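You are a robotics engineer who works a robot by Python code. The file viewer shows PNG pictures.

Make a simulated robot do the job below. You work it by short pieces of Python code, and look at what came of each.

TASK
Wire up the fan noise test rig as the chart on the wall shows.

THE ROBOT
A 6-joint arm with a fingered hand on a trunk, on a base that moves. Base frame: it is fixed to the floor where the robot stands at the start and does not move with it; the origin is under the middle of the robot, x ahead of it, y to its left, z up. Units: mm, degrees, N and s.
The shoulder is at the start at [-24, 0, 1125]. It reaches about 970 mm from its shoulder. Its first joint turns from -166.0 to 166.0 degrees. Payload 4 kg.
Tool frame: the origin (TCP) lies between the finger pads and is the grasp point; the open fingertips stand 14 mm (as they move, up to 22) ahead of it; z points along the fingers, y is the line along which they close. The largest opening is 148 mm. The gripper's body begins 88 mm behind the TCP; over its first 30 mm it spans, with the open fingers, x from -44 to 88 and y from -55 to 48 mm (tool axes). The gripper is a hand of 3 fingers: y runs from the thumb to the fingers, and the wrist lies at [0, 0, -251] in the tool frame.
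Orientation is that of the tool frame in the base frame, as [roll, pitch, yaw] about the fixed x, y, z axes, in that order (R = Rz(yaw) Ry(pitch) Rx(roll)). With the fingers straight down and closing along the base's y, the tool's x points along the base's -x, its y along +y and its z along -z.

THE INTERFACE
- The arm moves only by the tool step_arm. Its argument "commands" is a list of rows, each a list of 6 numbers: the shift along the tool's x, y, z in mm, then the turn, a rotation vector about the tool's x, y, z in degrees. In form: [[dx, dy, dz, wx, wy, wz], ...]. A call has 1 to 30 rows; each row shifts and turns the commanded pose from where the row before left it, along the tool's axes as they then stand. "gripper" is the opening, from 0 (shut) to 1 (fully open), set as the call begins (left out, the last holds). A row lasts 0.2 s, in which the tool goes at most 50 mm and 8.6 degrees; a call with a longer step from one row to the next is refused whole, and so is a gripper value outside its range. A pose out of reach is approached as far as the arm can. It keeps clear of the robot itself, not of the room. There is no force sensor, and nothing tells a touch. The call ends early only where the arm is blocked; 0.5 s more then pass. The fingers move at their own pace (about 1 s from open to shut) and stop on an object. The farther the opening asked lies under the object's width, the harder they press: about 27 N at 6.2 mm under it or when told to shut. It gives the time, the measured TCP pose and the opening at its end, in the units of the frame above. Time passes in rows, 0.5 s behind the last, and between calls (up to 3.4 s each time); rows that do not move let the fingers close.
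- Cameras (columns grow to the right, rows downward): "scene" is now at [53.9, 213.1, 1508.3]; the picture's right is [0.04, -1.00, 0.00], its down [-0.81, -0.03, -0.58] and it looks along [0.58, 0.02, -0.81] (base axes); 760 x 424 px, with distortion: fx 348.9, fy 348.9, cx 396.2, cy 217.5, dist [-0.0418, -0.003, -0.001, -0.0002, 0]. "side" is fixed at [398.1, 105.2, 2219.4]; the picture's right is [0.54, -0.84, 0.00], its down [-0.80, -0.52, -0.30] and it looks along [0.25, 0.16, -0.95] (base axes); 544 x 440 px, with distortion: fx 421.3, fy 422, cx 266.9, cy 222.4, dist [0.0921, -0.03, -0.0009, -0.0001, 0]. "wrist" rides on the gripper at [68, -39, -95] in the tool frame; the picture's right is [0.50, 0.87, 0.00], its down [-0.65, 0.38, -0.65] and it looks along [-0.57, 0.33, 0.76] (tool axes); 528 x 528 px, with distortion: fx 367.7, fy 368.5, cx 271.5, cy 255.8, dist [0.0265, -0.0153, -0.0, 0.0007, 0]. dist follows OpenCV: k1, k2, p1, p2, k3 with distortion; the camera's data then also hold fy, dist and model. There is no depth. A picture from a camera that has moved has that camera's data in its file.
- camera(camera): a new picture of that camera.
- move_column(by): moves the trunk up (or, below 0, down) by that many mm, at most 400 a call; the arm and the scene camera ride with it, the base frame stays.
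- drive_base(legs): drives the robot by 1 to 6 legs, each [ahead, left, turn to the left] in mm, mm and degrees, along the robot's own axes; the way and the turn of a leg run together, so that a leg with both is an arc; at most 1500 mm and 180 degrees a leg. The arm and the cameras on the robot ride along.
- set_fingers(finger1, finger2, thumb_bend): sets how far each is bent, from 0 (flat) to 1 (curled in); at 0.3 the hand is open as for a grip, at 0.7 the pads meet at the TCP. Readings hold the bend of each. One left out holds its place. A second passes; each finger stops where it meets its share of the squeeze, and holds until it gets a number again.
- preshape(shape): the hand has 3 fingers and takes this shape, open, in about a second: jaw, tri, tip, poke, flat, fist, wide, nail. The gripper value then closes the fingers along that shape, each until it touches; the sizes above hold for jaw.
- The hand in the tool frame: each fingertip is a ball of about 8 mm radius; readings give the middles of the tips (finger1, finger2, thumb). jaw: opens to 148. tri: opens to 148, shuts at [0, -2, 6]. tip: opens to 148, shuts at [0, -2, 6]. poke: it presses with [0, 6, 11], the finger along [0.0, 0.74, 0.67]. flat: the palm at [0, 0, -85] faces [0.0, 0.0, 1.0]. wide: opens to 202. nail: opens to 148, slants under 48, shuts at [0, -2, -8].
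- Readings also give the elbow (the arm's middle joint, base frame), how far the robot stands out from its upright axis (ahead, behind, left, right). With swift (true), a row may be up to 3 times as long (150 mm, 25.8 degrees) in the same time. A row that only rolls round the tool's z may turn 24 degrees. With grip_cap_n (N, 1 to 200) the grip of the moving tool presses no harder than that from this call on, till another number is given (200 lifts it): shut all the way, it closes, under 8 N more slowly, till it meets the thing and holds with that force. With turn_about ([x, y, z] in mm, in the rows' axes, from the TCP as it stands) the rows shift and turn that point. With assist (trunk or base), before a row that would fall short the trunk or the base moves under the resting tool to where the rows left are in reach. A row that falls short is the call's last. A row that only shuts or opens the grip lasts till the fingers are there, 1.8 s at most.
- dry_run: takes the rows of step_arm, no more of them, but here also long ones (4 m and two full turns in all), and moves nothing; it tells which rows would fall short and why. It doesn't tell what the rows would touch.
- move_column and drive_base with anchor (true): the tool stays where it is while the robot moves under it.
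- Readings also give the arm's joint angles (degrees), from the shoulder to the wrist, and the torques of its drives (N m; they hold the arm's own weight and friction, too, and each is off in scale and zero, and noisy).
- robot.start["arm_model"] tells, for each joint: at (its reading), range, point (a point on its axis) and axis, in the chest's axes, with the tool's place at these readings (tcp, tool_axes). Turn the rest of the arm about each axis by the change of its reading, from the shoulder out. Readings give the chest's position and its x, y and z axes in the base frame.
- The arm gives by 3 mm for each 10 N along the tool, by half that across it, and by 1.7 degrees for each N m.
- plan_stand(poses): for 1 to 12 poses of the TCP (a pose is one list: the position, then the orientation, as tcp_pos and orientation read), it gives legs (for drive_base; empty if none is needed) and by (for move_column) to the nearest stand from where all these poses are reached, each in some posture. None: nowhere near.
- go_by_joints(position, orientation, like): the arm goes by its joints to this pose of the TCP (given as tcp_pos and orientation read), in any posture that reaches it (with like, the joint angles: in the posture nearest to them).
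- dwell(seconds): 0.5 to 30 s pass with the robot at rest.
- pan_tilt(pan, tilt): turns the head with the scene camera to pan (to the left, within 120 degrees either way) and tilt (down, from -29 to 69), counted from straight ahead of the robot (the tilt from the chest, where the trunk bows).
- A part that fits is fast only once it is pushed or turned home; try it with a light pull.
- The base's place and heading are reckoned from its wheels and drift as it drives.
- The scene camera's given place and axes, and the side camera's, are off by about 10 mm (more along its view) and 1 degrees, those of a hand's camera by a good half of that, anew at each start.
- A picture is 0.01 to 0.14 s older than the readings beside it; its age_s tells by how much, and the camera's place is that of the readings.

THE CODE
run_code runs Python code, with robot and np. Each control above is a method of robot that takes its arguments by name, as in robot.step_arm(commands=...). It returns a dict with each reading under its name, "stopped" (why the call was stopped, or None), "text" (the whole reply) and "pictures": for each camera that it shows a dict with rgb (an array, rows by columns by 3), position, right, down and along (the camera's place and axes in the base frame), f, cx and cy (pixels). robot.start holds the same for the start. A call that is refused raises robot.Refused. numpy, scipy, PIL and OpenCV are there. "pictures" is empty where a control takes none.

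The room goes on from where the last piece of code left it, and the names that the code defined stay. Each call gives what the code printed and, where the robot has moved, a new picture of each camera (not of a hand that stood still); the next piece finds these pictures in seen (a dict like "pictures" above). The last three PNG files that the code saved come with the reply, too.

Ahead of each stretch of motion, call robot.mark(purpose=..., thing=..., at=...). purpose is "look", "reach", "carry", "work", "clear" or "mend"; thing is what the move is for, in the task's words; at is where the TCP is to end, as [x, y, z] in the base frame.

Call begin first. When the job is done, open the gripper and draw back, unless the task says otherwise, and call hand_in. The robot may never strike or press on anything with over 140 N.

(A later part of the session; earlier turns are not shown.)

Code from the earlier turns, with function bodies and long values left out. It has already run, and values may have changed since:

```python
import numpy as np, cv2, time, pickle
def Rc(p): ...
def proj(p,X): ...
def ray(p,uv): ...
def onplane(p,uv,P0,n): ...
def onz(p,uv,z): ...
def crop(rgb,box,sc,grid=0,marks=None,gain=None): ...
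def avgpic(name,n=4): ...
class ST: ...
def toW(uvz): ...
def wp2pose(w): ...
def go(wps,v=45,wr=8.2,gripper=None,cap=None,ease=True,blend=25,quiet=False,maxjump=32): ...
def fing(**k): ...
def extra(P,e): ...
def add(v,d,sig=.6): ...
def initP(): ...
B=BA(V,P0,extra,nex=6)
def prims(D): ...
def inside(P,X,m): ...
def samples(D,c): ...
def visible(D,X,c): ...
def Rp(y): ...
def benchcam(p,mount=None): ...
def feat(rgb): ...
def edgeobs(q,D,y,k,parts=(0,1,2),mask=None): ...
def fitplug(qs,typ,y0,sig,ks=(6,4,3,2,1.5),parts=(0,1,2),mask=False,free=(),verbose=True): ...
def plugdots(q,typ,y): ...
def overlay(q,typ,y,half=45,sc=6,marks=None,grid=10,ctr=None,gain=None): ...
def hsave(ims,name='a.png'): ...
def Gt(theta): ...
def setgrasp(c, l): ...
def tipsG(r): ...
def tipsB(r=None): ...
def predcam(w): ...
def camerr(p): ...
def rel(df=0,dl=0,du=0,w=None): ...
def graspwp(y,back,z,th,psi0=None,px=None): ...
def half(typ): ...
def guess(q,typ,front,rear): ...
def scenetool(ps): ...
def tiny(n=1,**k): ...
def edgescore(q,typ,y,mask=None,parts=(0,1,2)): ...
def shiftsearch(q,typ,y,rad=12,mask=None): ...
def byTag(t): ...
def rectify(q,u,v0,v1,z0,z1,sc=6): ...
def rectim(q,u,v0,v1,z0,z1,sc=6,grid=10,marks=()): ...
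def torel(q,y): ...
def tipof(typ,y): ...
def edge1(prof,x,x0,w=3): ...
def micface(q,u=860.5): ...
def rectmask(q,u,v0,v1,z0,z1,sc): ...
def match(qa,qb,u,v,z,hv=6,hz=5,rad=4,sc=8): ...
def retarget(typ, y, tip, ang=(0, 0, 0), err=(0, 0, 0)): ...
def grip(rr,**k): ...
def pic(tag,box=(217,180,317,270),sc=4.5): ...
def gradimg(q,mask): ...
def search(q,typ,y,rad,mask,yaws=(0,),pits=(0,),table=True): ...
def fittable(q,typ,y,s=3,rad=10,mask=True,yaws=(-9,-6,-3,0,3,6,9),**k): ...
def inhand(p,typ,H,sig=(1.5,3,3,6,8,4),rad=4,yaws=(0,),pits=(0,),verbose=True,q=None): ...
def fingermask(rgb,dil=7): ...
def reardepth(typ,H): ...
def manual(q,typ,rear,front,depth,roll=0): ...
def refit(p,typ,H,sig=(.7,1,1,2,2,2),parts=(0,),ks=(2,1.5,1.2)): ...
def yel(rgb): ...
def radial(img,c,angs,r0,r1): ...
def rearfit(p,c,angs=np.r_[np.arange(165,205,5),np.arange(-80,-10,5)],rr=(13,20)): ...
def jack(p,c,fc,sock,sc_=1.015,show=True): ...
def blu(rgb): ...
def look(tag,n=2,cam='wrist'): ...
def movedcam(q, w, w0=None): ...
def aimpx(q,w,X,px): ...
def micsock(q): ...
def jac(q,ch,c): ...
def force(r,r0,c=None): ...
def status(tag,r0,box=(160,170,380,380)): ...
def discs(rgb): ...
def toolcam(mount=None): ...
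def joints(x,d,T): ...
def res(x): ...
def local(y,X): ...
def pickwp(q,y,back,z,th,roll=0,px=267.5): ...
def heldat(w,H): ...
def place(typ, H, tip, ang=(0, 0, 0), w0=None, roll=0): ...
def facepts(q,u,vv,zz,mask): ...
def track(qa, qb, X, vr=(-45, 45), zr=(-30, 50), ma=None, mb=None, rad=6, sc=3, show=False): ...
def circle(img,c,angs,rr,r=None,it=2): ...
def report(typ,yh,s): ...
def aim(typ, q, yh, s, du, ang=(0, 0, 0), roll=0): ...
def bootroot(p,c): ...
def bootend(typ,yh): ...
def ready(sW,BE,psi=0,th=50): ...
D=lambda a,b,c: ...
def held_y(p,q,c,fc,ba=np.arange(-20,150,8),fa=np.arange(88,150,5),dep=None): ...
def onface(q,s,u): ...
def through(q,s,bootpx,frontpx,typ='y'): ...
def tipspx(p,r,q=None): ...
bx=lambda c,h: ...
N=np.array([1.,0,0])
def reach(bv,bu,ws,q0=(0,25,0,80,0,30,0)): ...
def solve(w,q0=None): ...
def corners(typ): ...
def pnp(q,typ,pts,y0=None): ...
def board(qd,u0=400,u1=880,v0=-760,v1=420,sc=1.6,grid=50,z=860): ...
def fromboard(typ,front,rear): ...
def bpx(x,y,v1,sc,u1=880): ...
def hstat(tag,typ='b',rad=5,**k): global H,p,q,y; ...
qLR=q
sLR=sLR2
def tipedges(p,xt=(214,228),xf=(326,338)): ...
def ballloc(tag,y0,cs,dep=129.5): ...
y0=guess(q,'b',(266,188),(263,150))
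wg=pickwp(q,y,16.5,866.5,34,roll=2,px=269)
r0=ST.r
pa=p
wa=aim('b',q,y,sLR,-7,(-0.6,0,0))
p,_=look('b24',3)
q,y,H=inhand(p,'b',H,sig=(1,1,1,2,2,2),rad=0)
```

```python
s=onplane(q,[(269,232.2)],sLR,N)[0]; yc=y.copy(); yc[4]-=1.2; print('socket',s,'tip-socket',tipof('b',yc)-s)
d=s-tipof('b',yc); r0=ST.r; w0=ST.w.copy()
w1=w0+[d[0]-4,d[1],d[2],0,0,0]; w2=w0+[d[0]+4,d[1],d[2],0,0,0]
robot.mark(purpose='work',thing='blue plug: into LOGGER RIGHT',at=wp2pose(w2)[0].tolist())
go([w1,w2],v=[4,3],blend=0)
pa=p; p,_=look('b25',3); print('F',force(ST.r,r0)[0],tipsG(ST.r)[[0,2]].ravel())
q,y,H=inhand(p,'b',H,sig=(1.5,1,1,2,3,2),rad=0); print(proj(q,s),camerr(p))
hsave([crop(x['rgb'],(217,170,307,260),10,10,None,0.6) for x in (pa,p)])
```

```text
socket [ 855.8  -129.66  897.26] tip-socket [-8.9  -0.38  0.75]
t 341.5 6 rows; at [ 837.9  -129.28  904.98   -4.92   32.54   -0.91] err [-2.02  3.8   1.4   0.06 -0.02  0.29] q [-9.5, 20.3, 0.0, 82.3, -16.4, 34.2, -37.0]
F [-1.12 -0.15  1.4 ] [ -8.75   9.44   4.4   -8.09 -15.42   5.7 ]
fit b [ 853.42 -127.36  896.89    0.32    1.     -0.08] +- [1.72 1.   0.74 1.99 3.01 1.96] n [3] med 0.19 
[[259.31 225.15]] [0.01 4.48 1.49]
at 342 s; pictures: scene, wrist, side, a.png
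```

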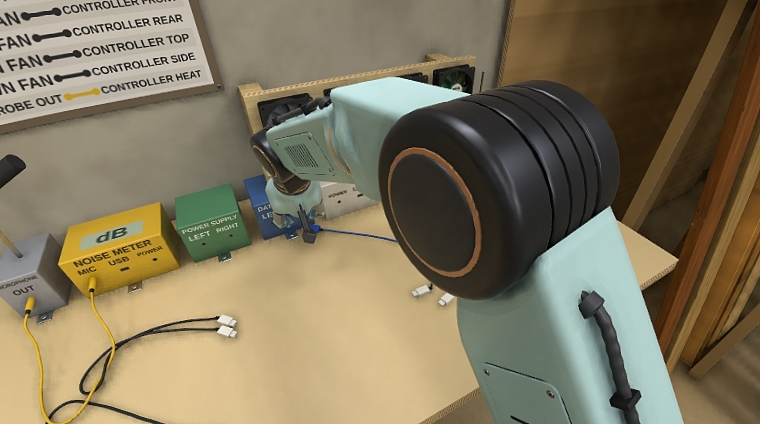

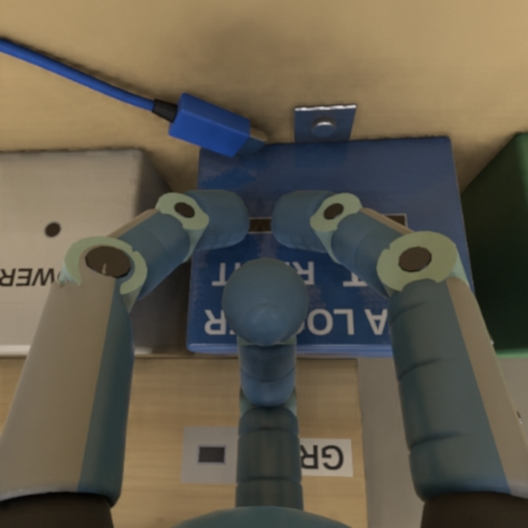

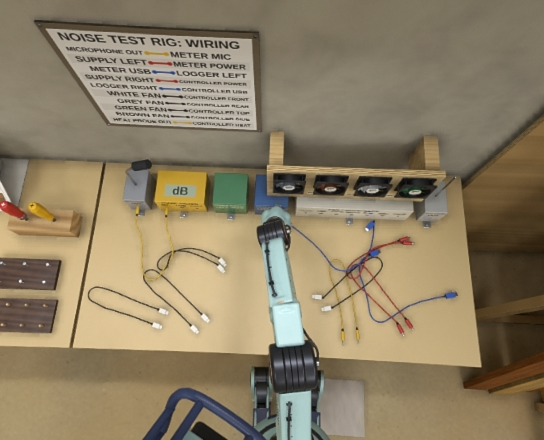

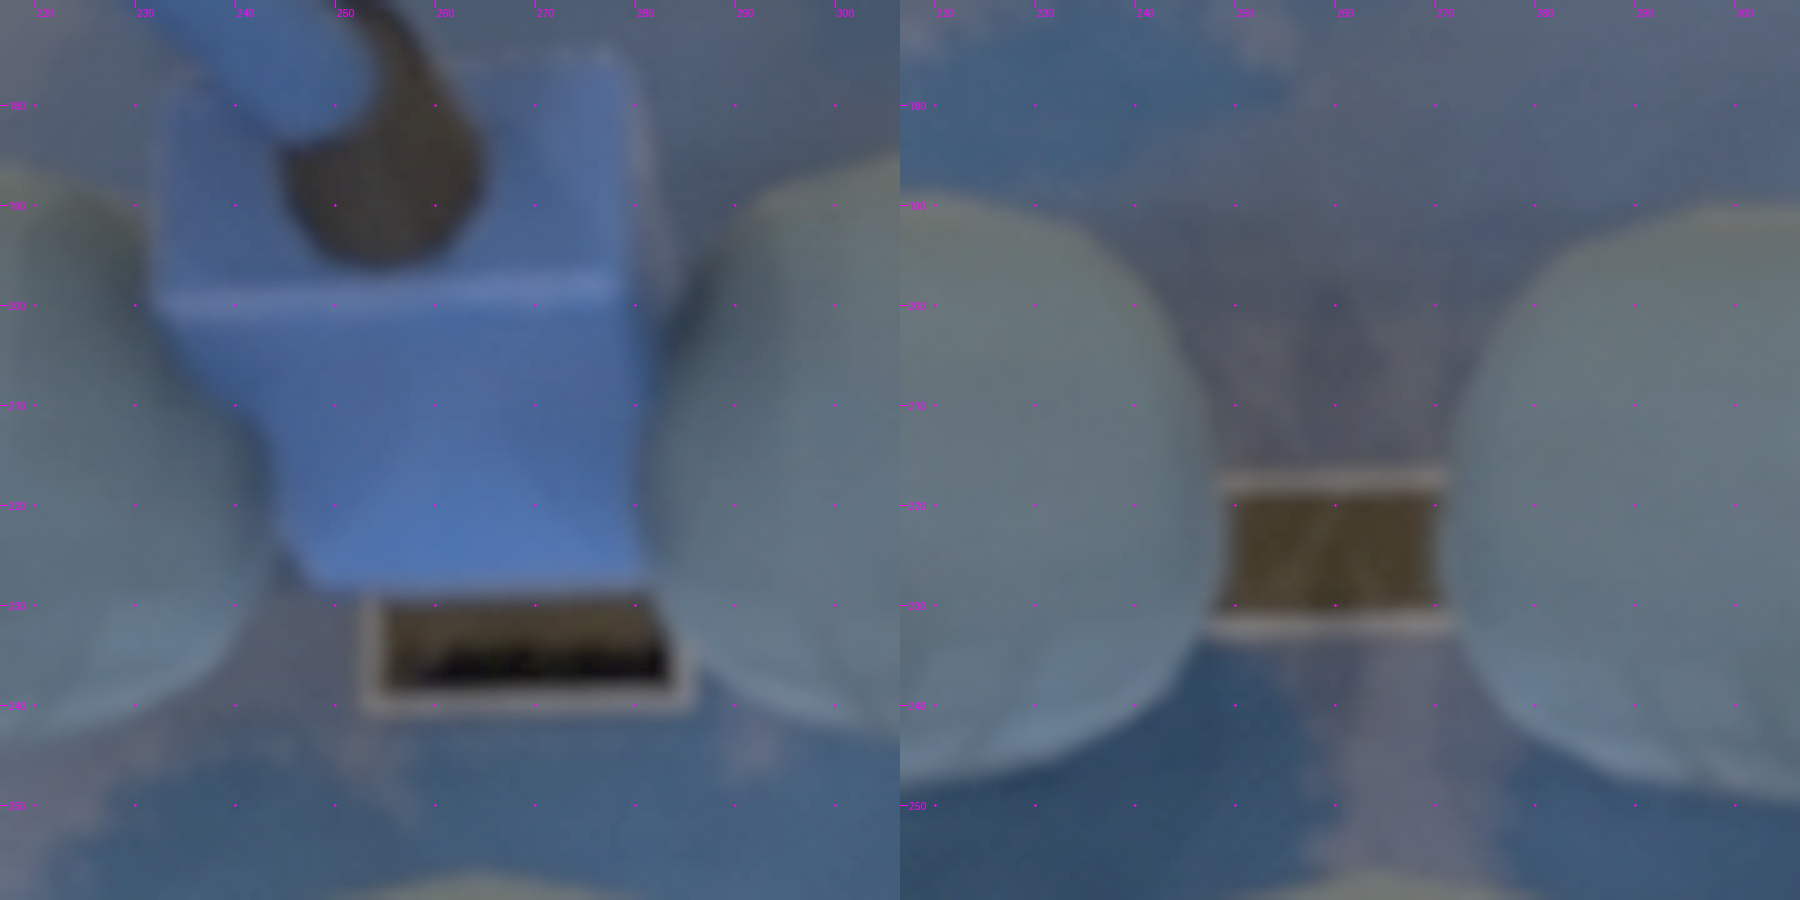

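```python
q24=benchcam(byTag('b24')['pics']['wrist']); q25=benchcam(byTag('b25')['pics']['wrist'])
s24=onplane(q24,[(269,232.2)],sLR,N)[0]
s25=track(q24,q25,s24,vr=(-28,75),zr=(-35,50)); print(s24,s25,proj(q25,s25))
s25b=track(qLR,q25,sLR,vr=(-28,75),zr=(-35,50)); s24b=track(qLR,q24,sLR,vr=(-28,75),zr=(-35,50)); print(proj(q25,s25b),proj(q24,s24b))
y24=np.array([839.2,-130.11,898.02,0.46,0,-0.16]); H24=torel(q24,y24)
t25=q25['position']+Rc(q25)@H24[1]+7.7*(Rc(q25)@H24[0])[:,0]; print('tip',t25,'tip-socket',t25-s25,t25-s25b, proj(q25,t25))
q=q25; y0=guess(q,'b',(243,138),(178,113)); y=fittable(q,'b',y0,rad=10,mask=False)
overlay(q,'b',y,(80,50),8,gain=.6).save('a.png')
pd=avgpic('side',5); qd=benchcam(pd,B['mount']['side']); board(qd,v0=-740,v1=-60,sc=2.6).save('d.png')
```

```text
track [ 1.25 -1.  ] ncc 0.80 area 2432
[ 855.8  -129.66  897.26] [ 855.8  -128.41  896.26] [[262.35 222.79]]
track [0.35 0.96] ncc 0.85 area 1750
track [-0.84  1.97] ncc 0.82 area 1833
[[262.57 224.44]] [[269.35 233.73]]
tip [ 860.78 -127.31  896.13] tip-socket [ 4.98  1.1  -0.13] [ 4.98  1.   -0.86] [[266.21 226.73]]
fit b [ 844.7  -136.27  863.88   55.13    3.24   -6.12] +- [0.67 0.25 0.48 1.09 0.88 0.93] n [159] med 0.20
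at 342 s; pictures: a.png, d.png
```

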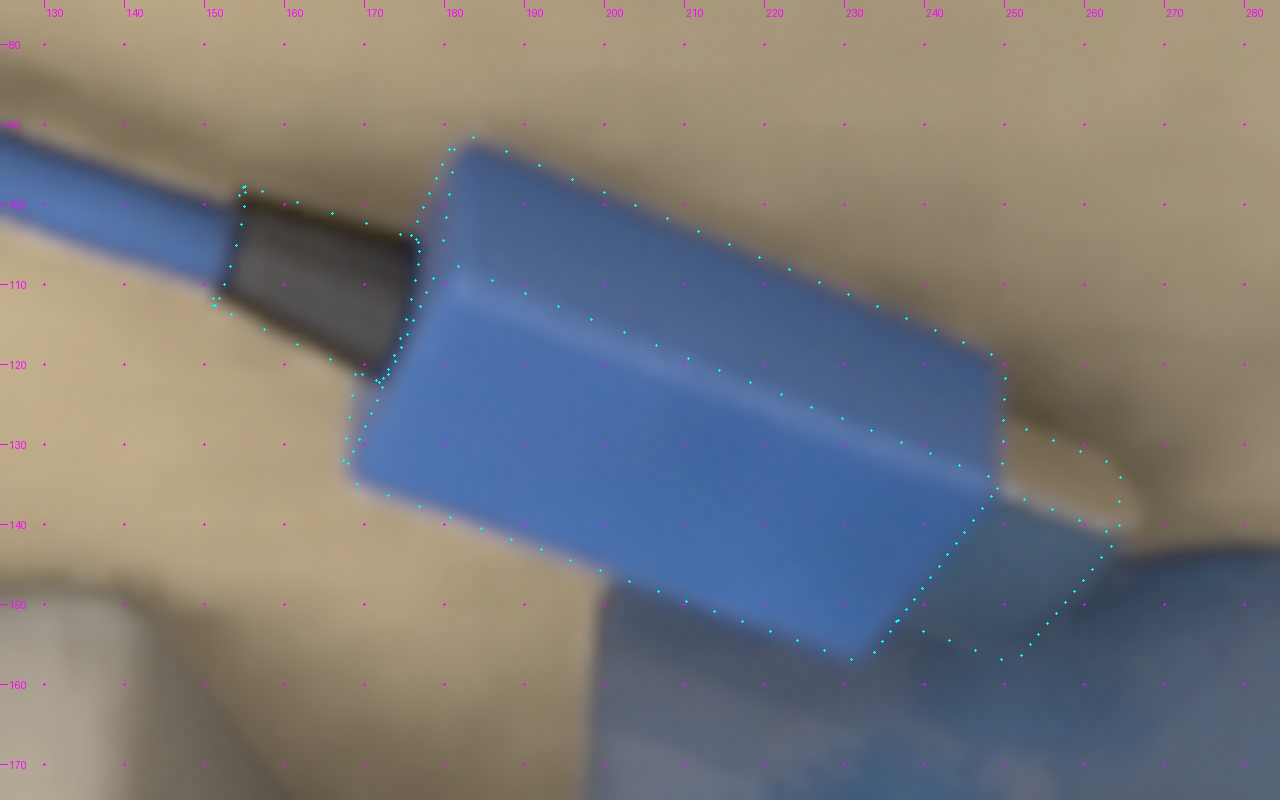

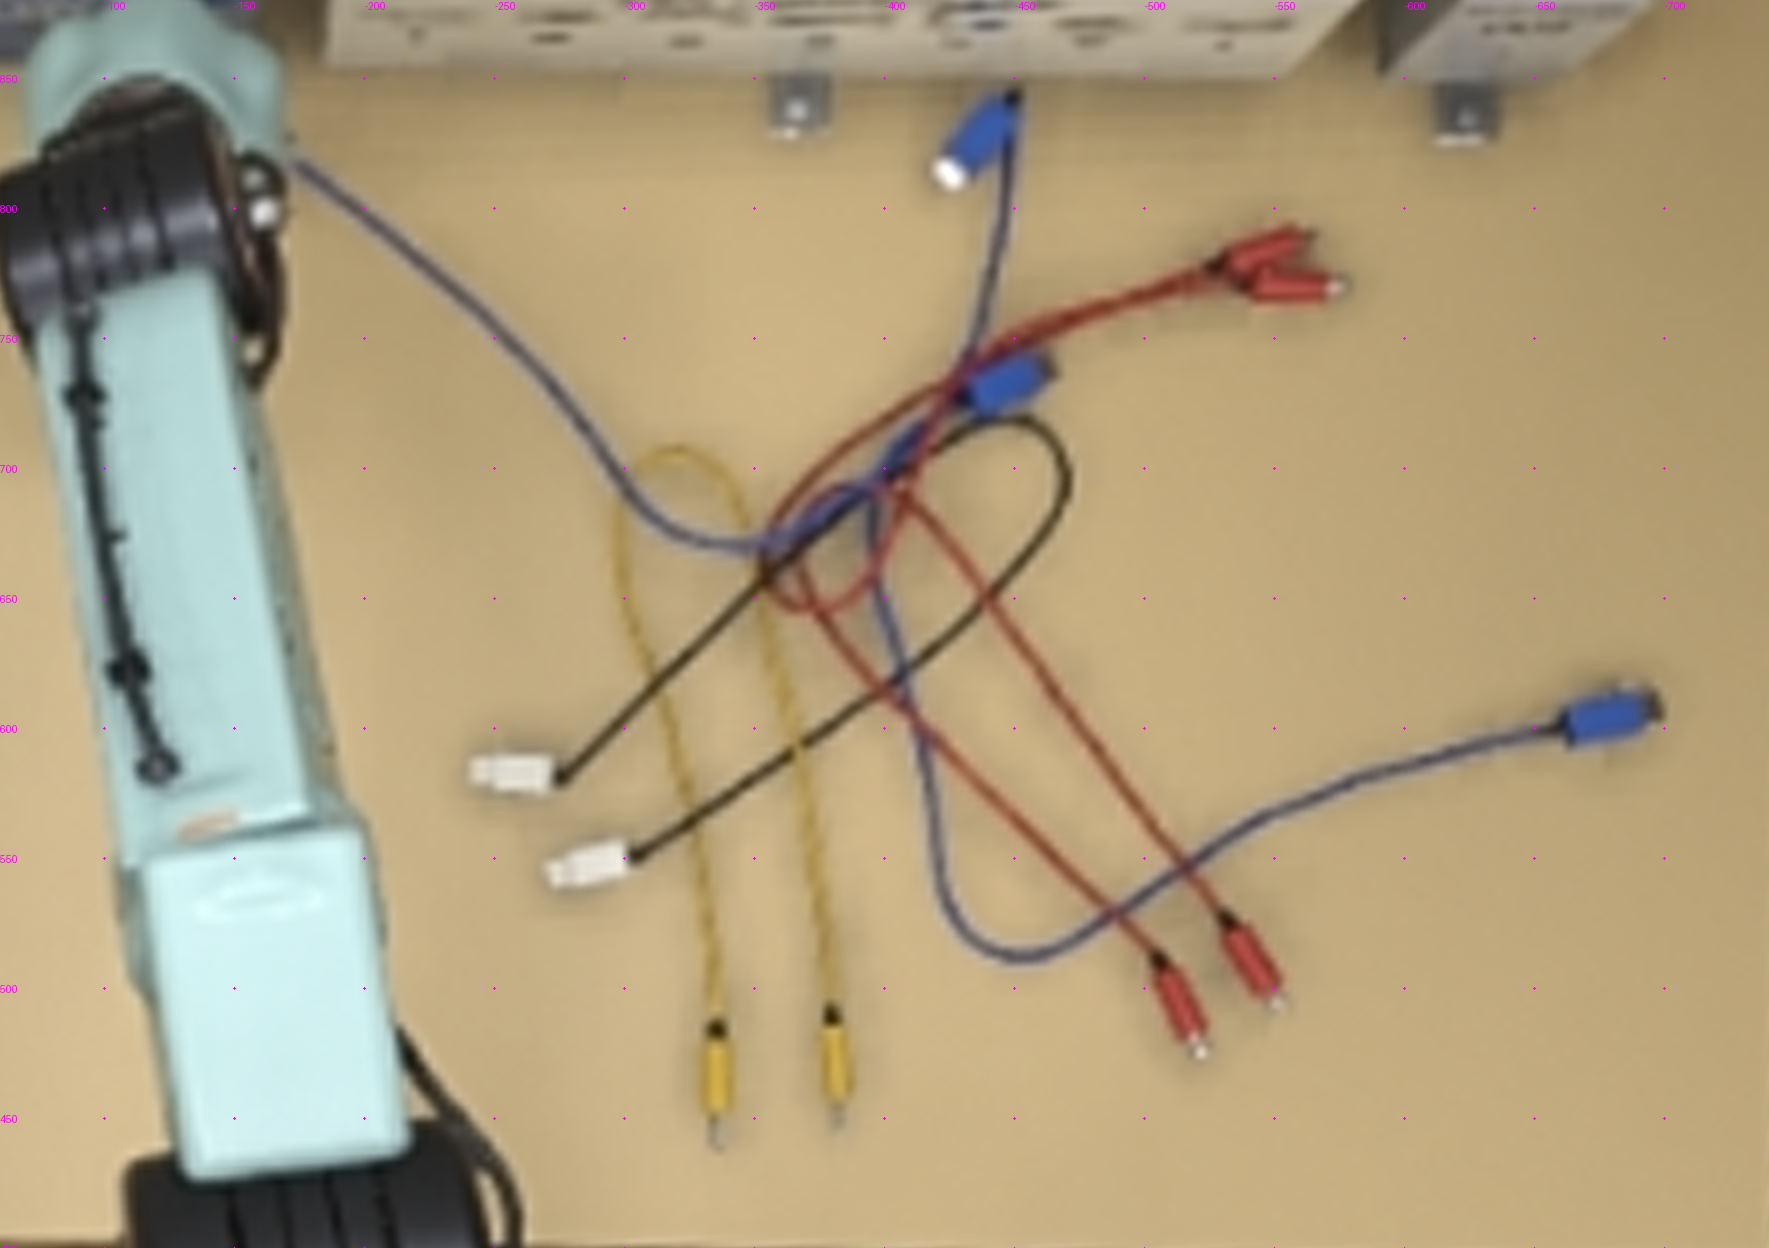

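```python
ims=[]
for tag,c in (('b25',(323,125)),('b24',(325,140)),('b13',(320,155)),('b7',(286,165))):
    pp=byTag(tag)['pics']['wrist']; ims.append(crop(pp['rgb'],(c[0]-38,c[1]-30,c[0]+38,c[1]+30),6.4,10,None,0.6))
hsave(ims)
pp=byTag('b14')['pics']['wrist']; p2=byTag('b2')['pics']['wrist']; p8=byTag('b8')['pics']['wrist']
hsave([crop(pp['rgb'],(285,240,345,280),10,10,None,0.6),crop(p8['rgb'],(0,110,64,165),10,10,None,0.6)],'b.png')
```

```text
at 342 s; pictures: a.png, b.png
```

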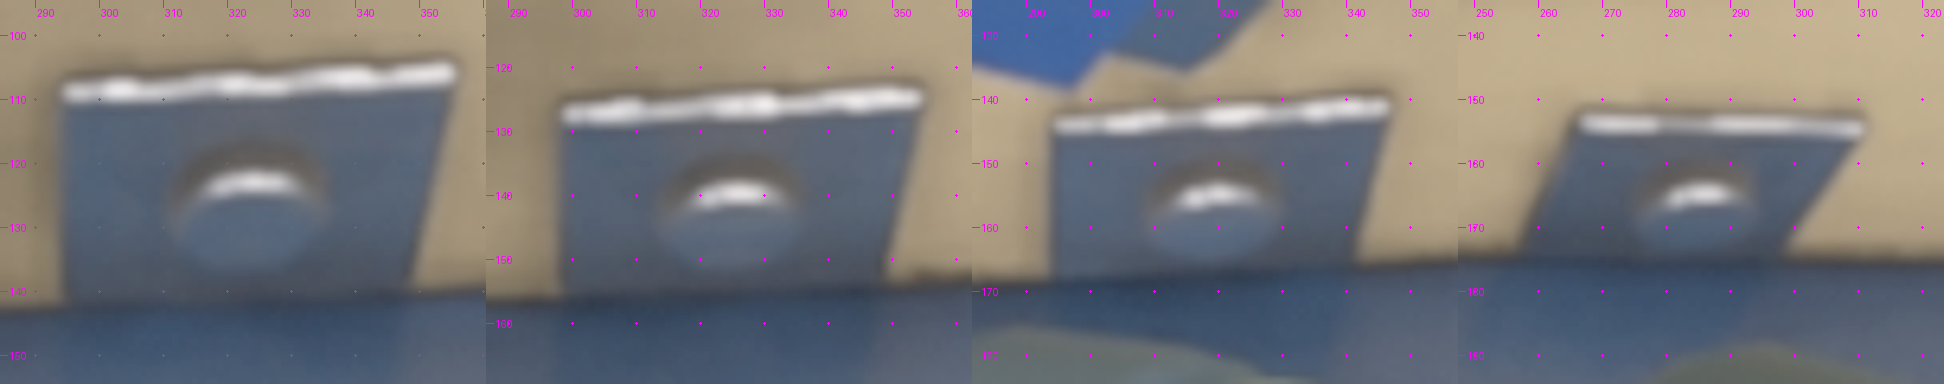

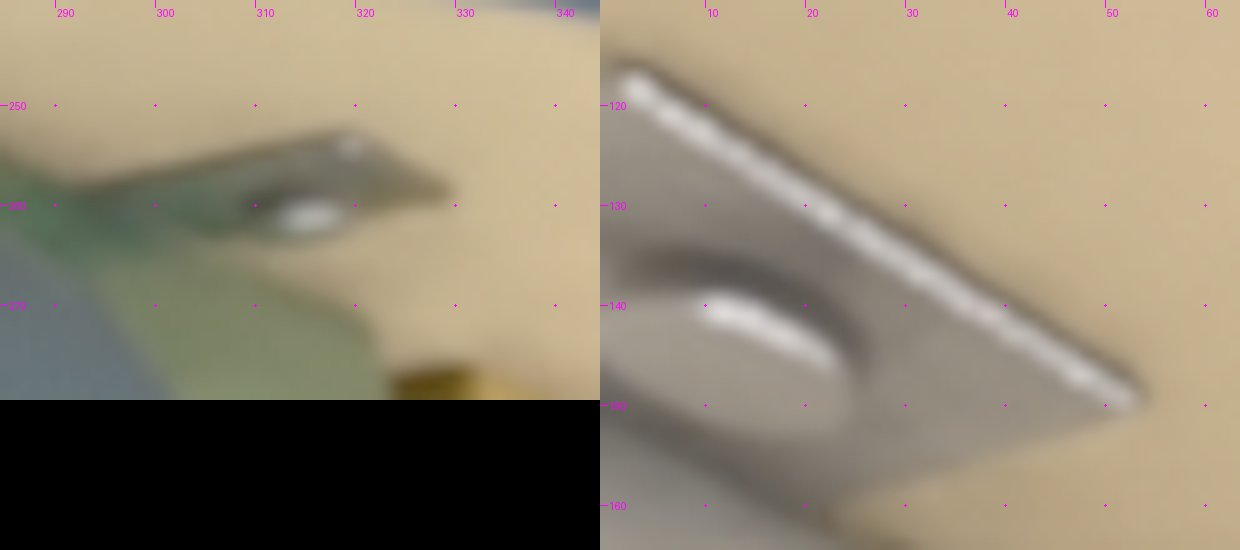

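```python
print('screw',onz(q25,[(323.5,129.5)],862.3),onz(q24,[(324.7,146)],862.3),'tab edge',onz(q25,[(294,109.5),(356,106)],859.4))
y[2]=861.4;y[4:]=0
wg=graspwp(y,14.5,868.5,34); wg[3]=37; wg[5]=2
wh=rel(-9,0,19,wg)
robot.mark(purpose='mend',thing='blue cable: first plug, picked again',at=wp2pose(wg)[0].tolist())
fing(finger1=0.595)
go([[826,-140,897,8,33,0],wh],v=18,cap=200)
p,_=look('b26',3); q=benchcam(p); print(camerr(p),tipsG(ST.r).ravel())
y=fittable(q,'b',y,rad=14); overlay(q,'b',y,(70,55),7,gain=.7,ctr=(272,195)).save('a.png')
```

```text
screw [[ 843.22 -102.88  862.3 ]] [[ 843.93 -104.28  862.3 ]] tab edge [[ 833.99 -114.34  859.4 ]
 [ 834.    -91.22  859.4 ]]
bend [0.61, 1.0, 0.35] tips [-12.31  21.08   6.1  -21.08  -1.11 -45.2   -8.09 -15.42   5.7 ] gap 20.7 
t 344.8 7 rows; at [ 829.22 -153.58  887.5    37.     34.      2.  ] err [-0.07  4.62  1.96  0.36  0.45  0.12] q [4.6, 23.9, 0.0, 79.5, 36.8, 44.9, -124.5]
[0.73 3.04 0.18] [-13.87  24.98   6.5  -21.08  -1.11 -45.2   -8.09 -15.42   5.7 ]
fit b [ 843.76 -139.88  861.34   52.32    0.1    -0.26] +- [0.53 0.47 0.35 0.52 0.44 0.83] n [99] med 0.19
at 345 s; pictures: scene, wrist, side, a.png
```

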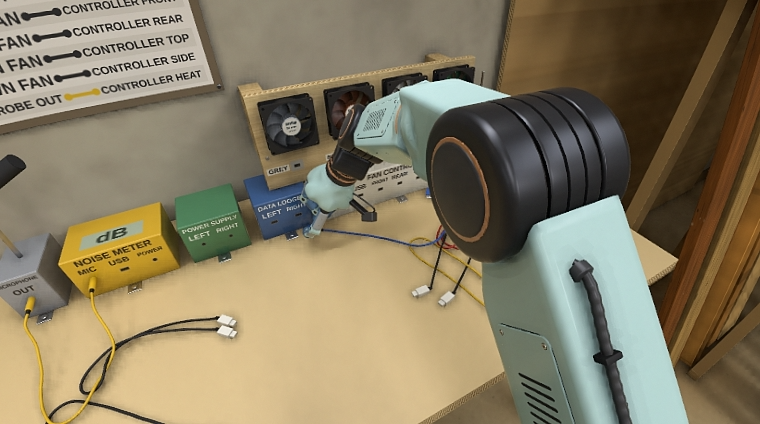

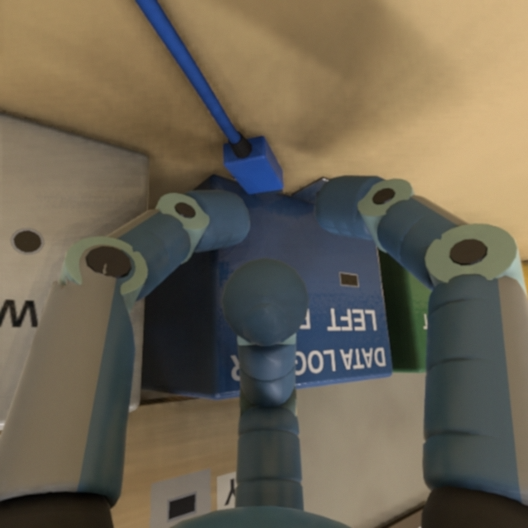

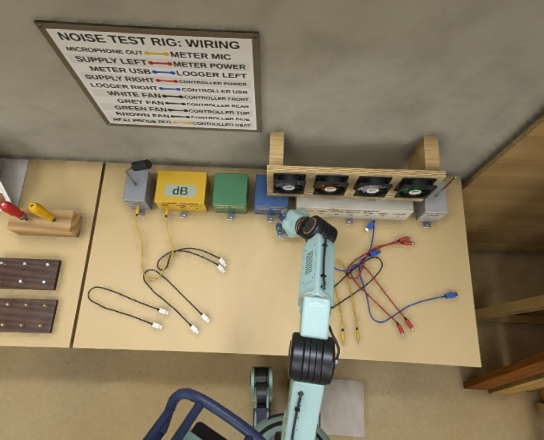

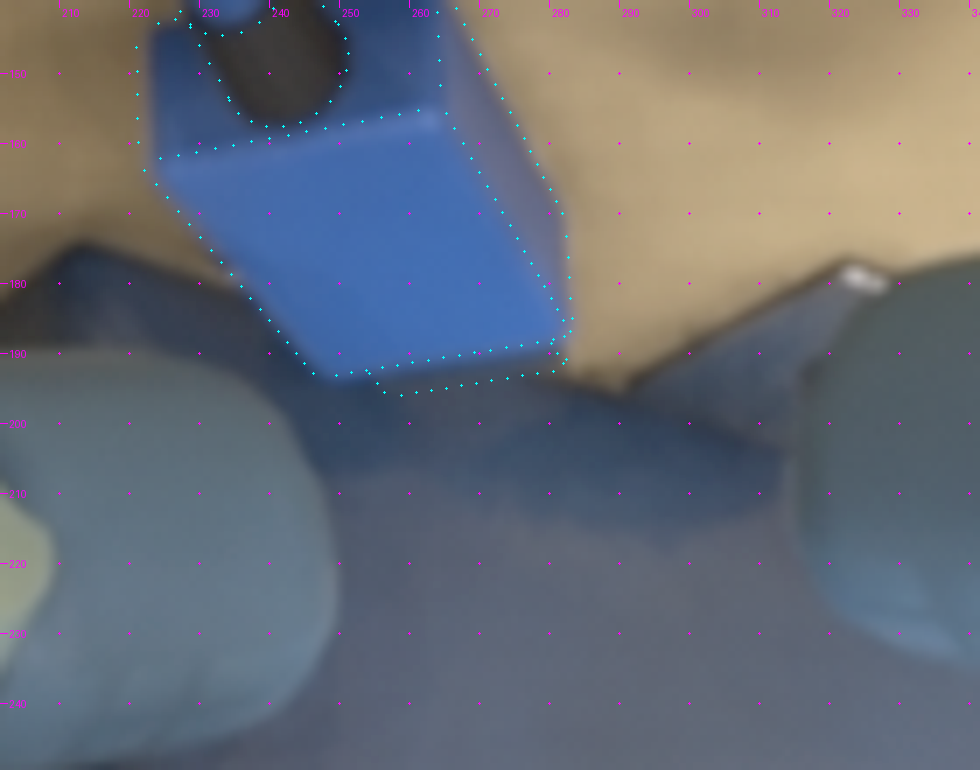

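```python
def thumbwp(q,y,xy,z,psi,th,roll,px=(222,219),dep=130.5):
    # waypoint that puts the thumb ball (as seen in the wrist picture) at plug-frame xy
    T=y[:3]+Rp(np.r_[0,0,0,y[3],0,0])@np.r_[xy,0]; w=np.r_[T[:2],z,psi,th,roll]
    for _ in range(3):
        qq=movedcam(q,w); d=ray(qq,[px])[0]; X=qq['position']+d*dep/(d@qq['along']); w[:2]+=(T-X)[:2]
    print('thumb',X); return w
print('corner',onz(q,[(213,174.3)],857.6))
wg=thumbwp(q,y,(-19.5,-17.8),868.3,36,34,2); print(wg)
r0=ST.r
go([rel(-2,0,10,wg),wg],v=[10,5],blend=8)
fing(finger1=0.668)
status('b27',r0,(190,160,350,300))
```

```text
corner [[ 855.23 -157.93  857.6 ]]
thumb [ 845.93 -166.19  864.75]
[ 837.3  -155.79  868.3    36.     34.      2.  ]
t 346.3 5 rows; at [ 837.3  -155.79  868.3    36.     34.      2.  ] err [-1.35  3.98  2.3   0.35 -0.17  0.13] q [4.4, 25.9, 0.0, 79.0, 36.7, 43.2, -124.0]
bend [0.64, 1.0, 0.35] tips [ -8.69  15.75   8.8  -21.08  -1.11 -45.2   -8.42 -14.19   7.2 ] gap 14.0 
tips(cam) [ 828.18 -137.68  870.    806.12 -176.17  907.23  845.25 -162.33  870.43] hand [ -8.69  15.75   8.8  -21.08  -1.11 -45.2   -8.42 -14.19   7.2 ] cam [ 735.87 -224.83  914.41] F [ 2.35 -1.63 -3.94]
at 347 s; pictures: scene, wrist, side, a.png
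```

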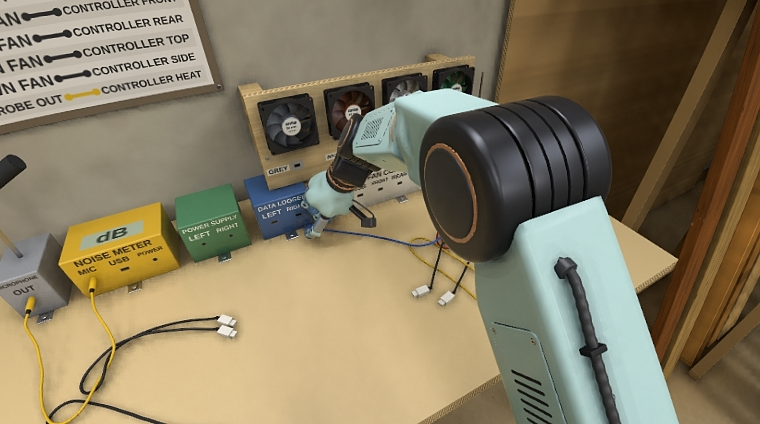

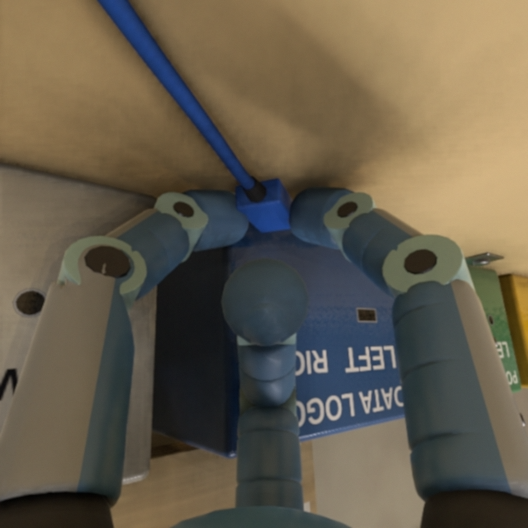

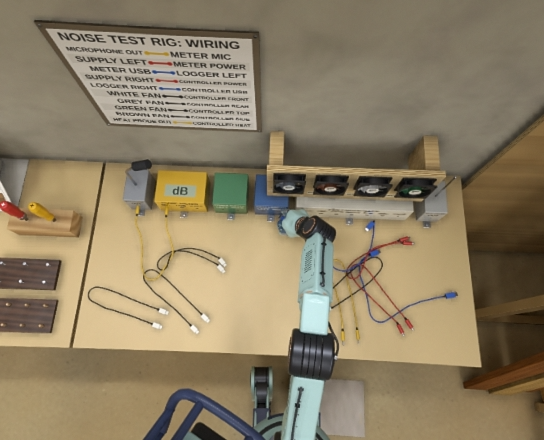

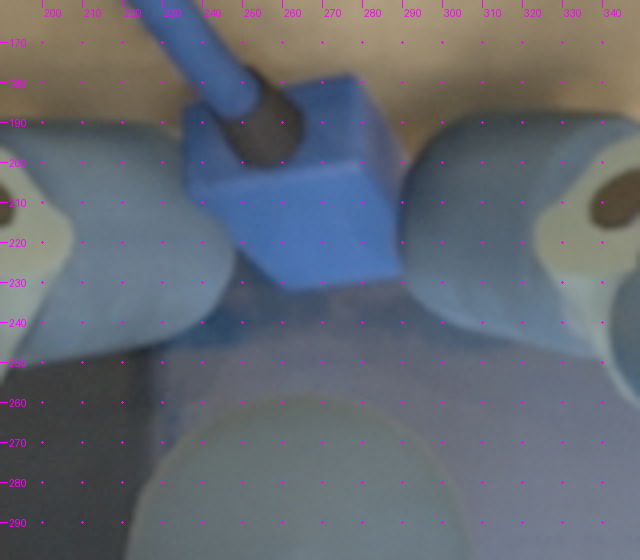

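```python
p=byTag('b27')['pics']['wrist']; q=benchcam(p); y=fittable(q,'b',y,rad=6); H=torel(q,y)
robot.mark(purpose='carry',thing='blue plug: onto the logger tab, for a deeper pinch',at=toW([830,-104,868]).tolist())
go([[808,-152,868.0,28,36,2],[798,-125,867.6,8,39,1],[802,-107,867.5,-9,42,1]],v=14,wr=6)
p,_=look('b28',3); q,y,H=inhand(p,'b',H,sig=(2,2,2,6,6,5),rad=6,yaws=(-9,-6,-3,0,3),pits=(-9,-6,-3,0)); print(camerr(p),tipsG(ST.r).ravel())
hsave([overlay(q,'b',y,(50,50),9,gain=.6,ctr=(265,215)),crop(p['rgb'],(215,165,315,265),9,10,None,0.6)])
```

```text
fit b [ 845.66 -137.    861.41   54.57    0.06    0.21] +- [0.7  0.71 0.33 1.25 0.41 0.94] n [68] med 0.23 
[ 832.88 -155.22  868.25   34.79   34.3     2.  ] [   4.63   24.99    0.     81.25   37.75   41.28 -124.39] 0.0
[ 820.58 -153.63  868.13   31.43   35.14    2.  ] [   4.13   22.13    0.     86.73   39.51   36.79 -123.67] 0.0
[ 808.13 -150.33  867.98   26.9    36.14    1.93] [   3.06   19.13    0.     92.48   40.99   31.12 -121.51] 0.0
[ 804.57 -142.74  867.86   21.14   37.03    1.66] [   0.75   17.31    0.     96.05   38.65   24.75 -113.97] 0.0
[ 801.69 -134.96  867.75   15.38   37.89    1.37] [  -1.88   15.94    0.     98.86   32.21   18.72 -102.16] 0.0
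[ 798.93 -127.22  867.63    9.61   38.76    1.09] [ -4.75  14.98   0.   101.02  17.33  13.64 -81.82] 0.0
[ 798.98 -120.6   867.58    3.84   39.73    1.  ] [ -7.54  14.75   0.   102.03  -9.54  11.18 -49.42] 0.0
[ 800.33 -114.51  867.54   -1.91   40.75    1.  ] [-10.31  15.05   0.   102.22 -38.85  12.54 -14.59] 0.0
[ 801.56 -108.98  867.51   -7.13   41.67    1.  ] [-12.85  15.66   0.   101.87 -55.47  16.36   6.99] 0.0
[ 802.  -107.   867.5   -9.    42.     1. ] [-13.75  15.96   0.   101.62 -59.19  18.05  12.49] 0.0
Traceback (most recent call last):
  File "code226", line 4, in <module>
    go([[808,-152,868.0,28,36,2],[798,-125,867.6,8,39,1],[802,-107,867.5,-9,42,1]],v=14,wr=6)
    ~~^^^^^^^^^^^^^^^^^^^^^^^^^^^^^^^^^^^^^^^^^^^^^^^^^^^^^^^^^^^^^^^^^^^^^^^^^^^^^^^^^^^^^^^
Exception: IK trouble 0.0 34.8
at 347 s; pictures: none, as the robot has not moved
```

```python
go([[808,-152,868.0,28,35,2],[798,-125,867.6,8,36.5,1],[802,-107,867.5,-9,42,1]],v=12,wr=3.6)
p,_=look('b28',3); q,y,H=inhand(p,'b',H,sig=(2,2,2,6,6,5),rad=6,yaws=(-9,-6,-3,0,3),pits=(-9,-6,-3,0)); print(camerr(p),tipsG(ST.r).ravel())
hsave([overlay(q,'b',y,(50,50),9,gain=.6,ctr=(265,215)),crop(p['rgb'],(215,165,315,265),9,10,None,0.6)])
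```

```text
t 350.9 15 rows; at [ 802.  -107.   867.5   -9.    42.     1. ] err [-2.79  2.14  4.09  0.13 -0.13  0.31] q [-13.9, 15.7, 0.0, 101.4, -57.2, 18.1, 10.6]
fit b [ 818.62 -101.78  862.68    6.61    2.33   -1.33] +- [2.64 0.78 1.09 1.61 1.82 1.8 ] n [69] med 0.42 
[-0.11  3.05  4.46] [ -9.34  13.82   7.9  -21.08  -1.11 -45.2   -8.42 -14.19   7.2 ]
at 351 s; pictures: scene, wrist, side, a.png
```

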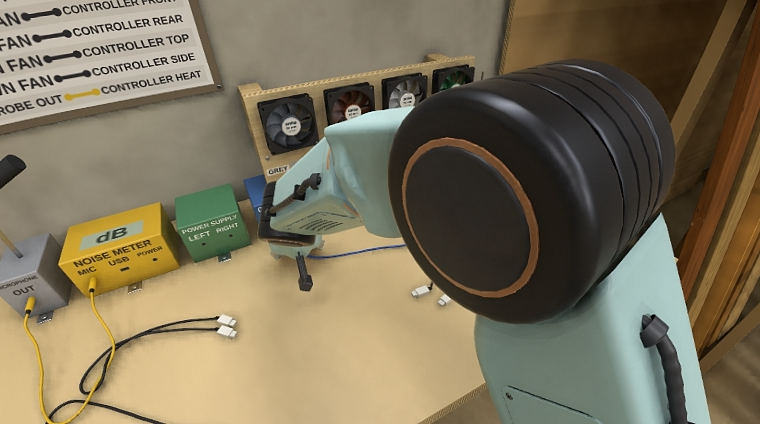

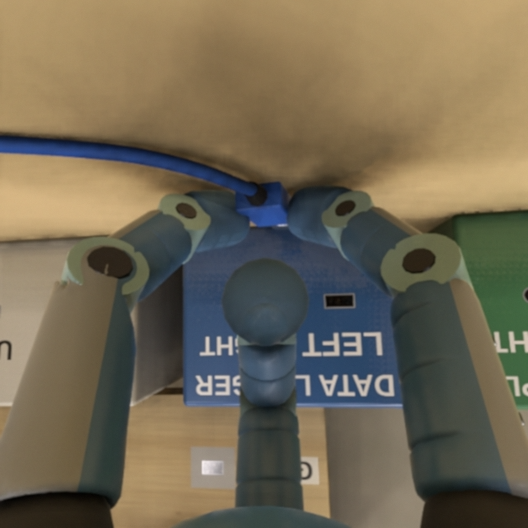

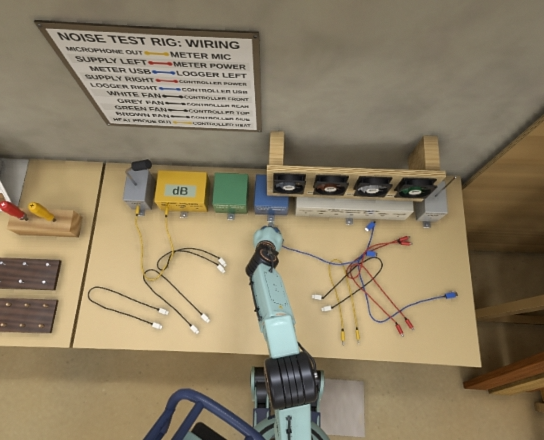

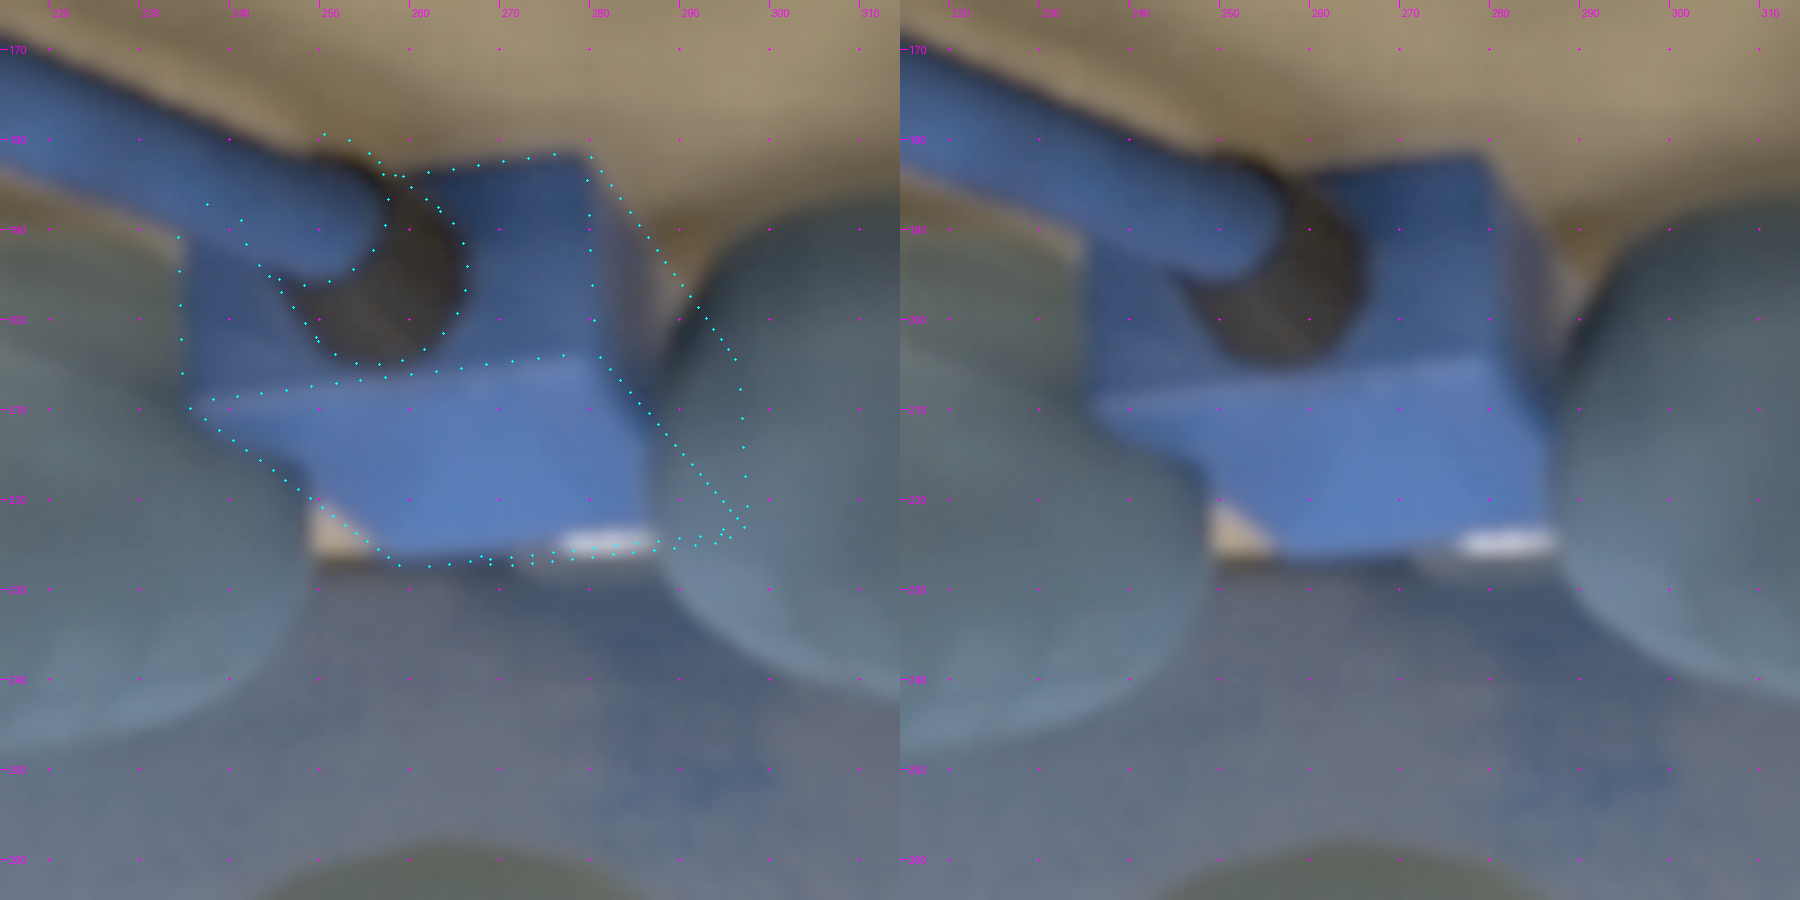

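```python
print('cam z',q['position'])
w0=ST.w.copy(); du=845.3-y[0]; dv=-103.3-y[1]
w1=w0+[3,dv*.3,8,-2,0,0]; w2=w0+[du,dv,8,-4,0,0]; w3=w2+[0,0,-8,0,0,0]
r0=ST.r; pa=p
go([w1,w2,w3],v=[6,9,4],blend=5)
p,_=look('b29',3); q=benchcam(p); print(camerr(p),tipsG(ST.r).ravel(),force(ST.r,r0)[0])
hsave([crop(x['rgb'],(215,165,315,265),9,10,None,0.6) for x in (pa,p)])
```

```text
cam z [674.24 -83.05 896.63]
t 352.9 8 rows; at [ 828.68 -108.52  867.5   -13.     42.      1.  ] err [-4.59  5.4   8.49  0.53 -0.05  0.25] q [-14.5, 19.1, 0.0, 94.8, -53.4, 22.7, 9.2]
[-3.91  3.2   8.56] [-10.23  11.68  10.3  -21.08  -1.11 -45.2   -7.29 -12.42   4.4 ] [ 0.12 -3.72 -6.52]
at 353 s; pictures: scene, wrist, side, a.png
```

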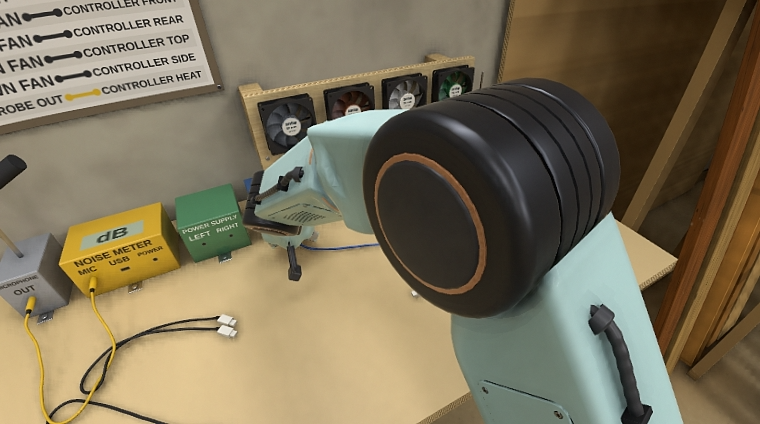

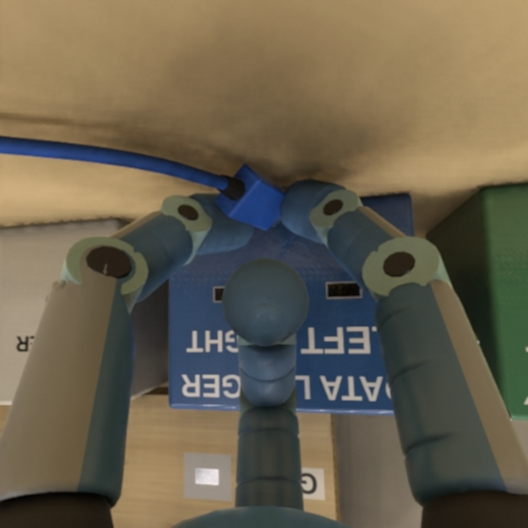

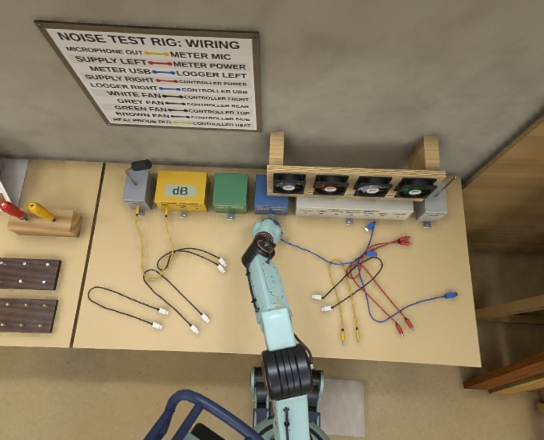

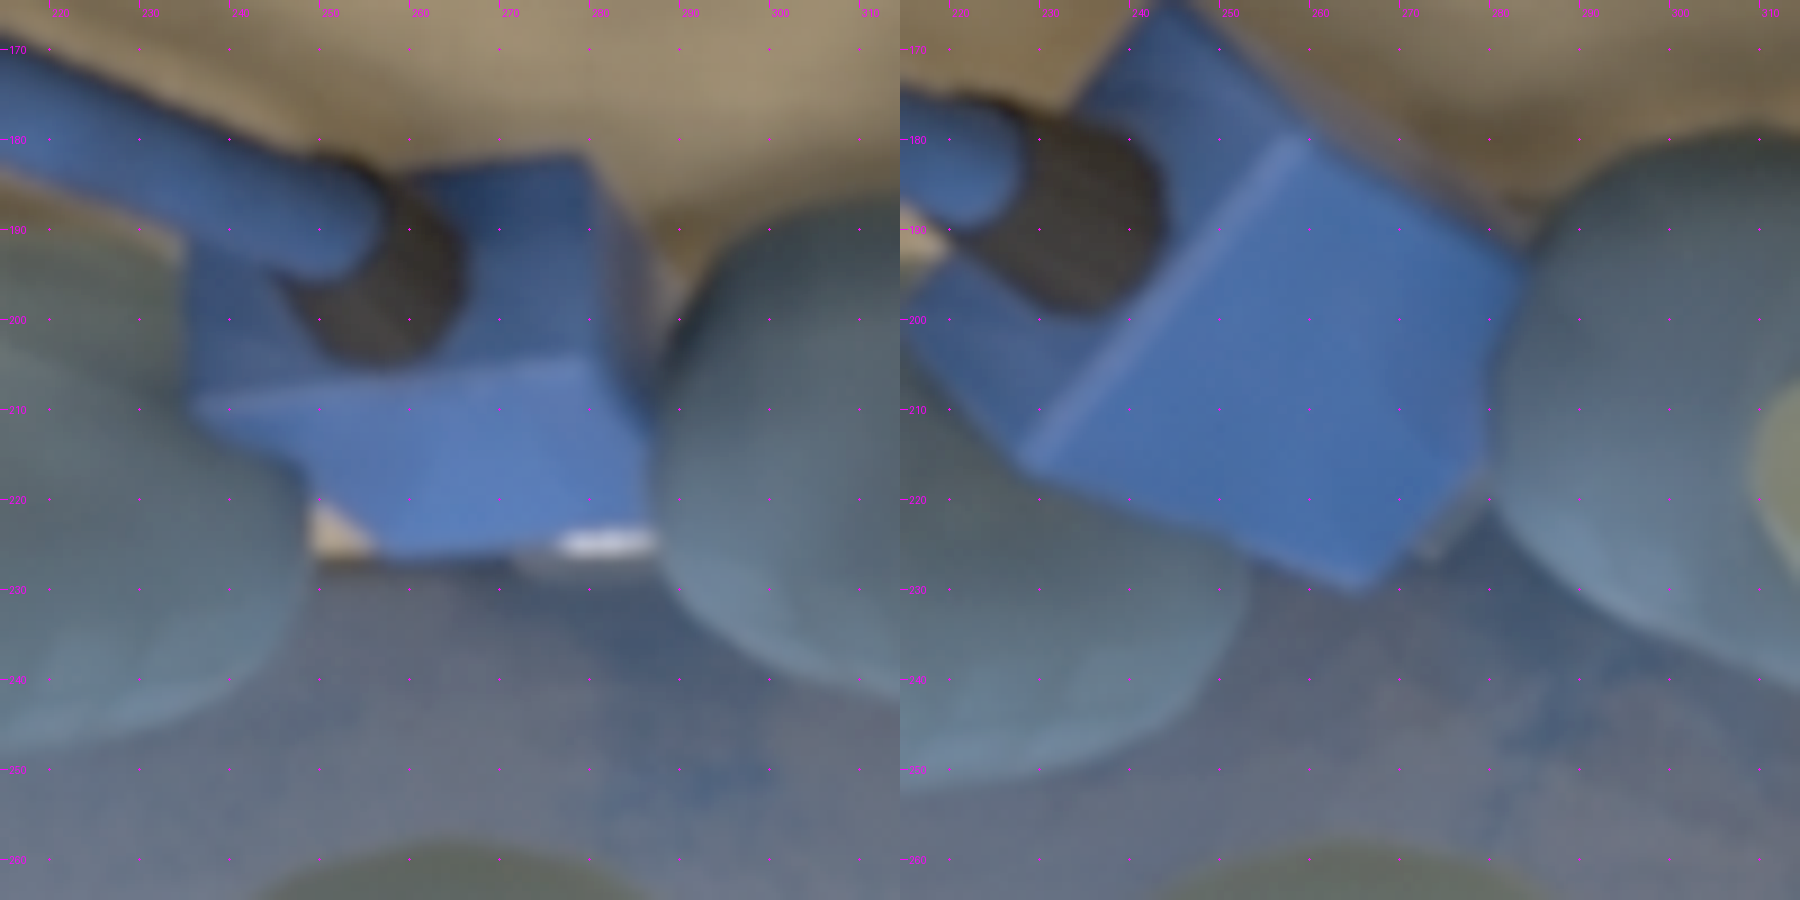

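```python
robot.mark(purpose='mend',thing='blue cable: first plug, back onto open bench',at=toW([775,-140,873]).tolist())
w0=ST.w.copy()
go([w0+[-6,0,4.5,0,0,0],np.array([780,-125,872,-8,38,1])],v=[5,12],blend=5)
p,_=look('b30',3); q=benchcam(p); print(camerr(p),tipsG(ST.r).ravel())
crop(p['rgb'],(195,145,335,265),8,10,None,0.6).save('a.png')
```

```text
t 354.9 7 rows; at [ 780. -125.  872.   -8.   38.    1.] err [-0.39  4.96  4.65  0.12  0.24  0.37] q [-11.6, 12.8, 0.0, 103.2, -40.4, 18.5, -7.7]
[1.09 4.2  3.08] [ -7.85  11.81  11.3  -21.08  -1.11 -45.2   -7.29 -12.42   4.4 ]
at 355 s; pictures: scene, wrist, side, a.png
```

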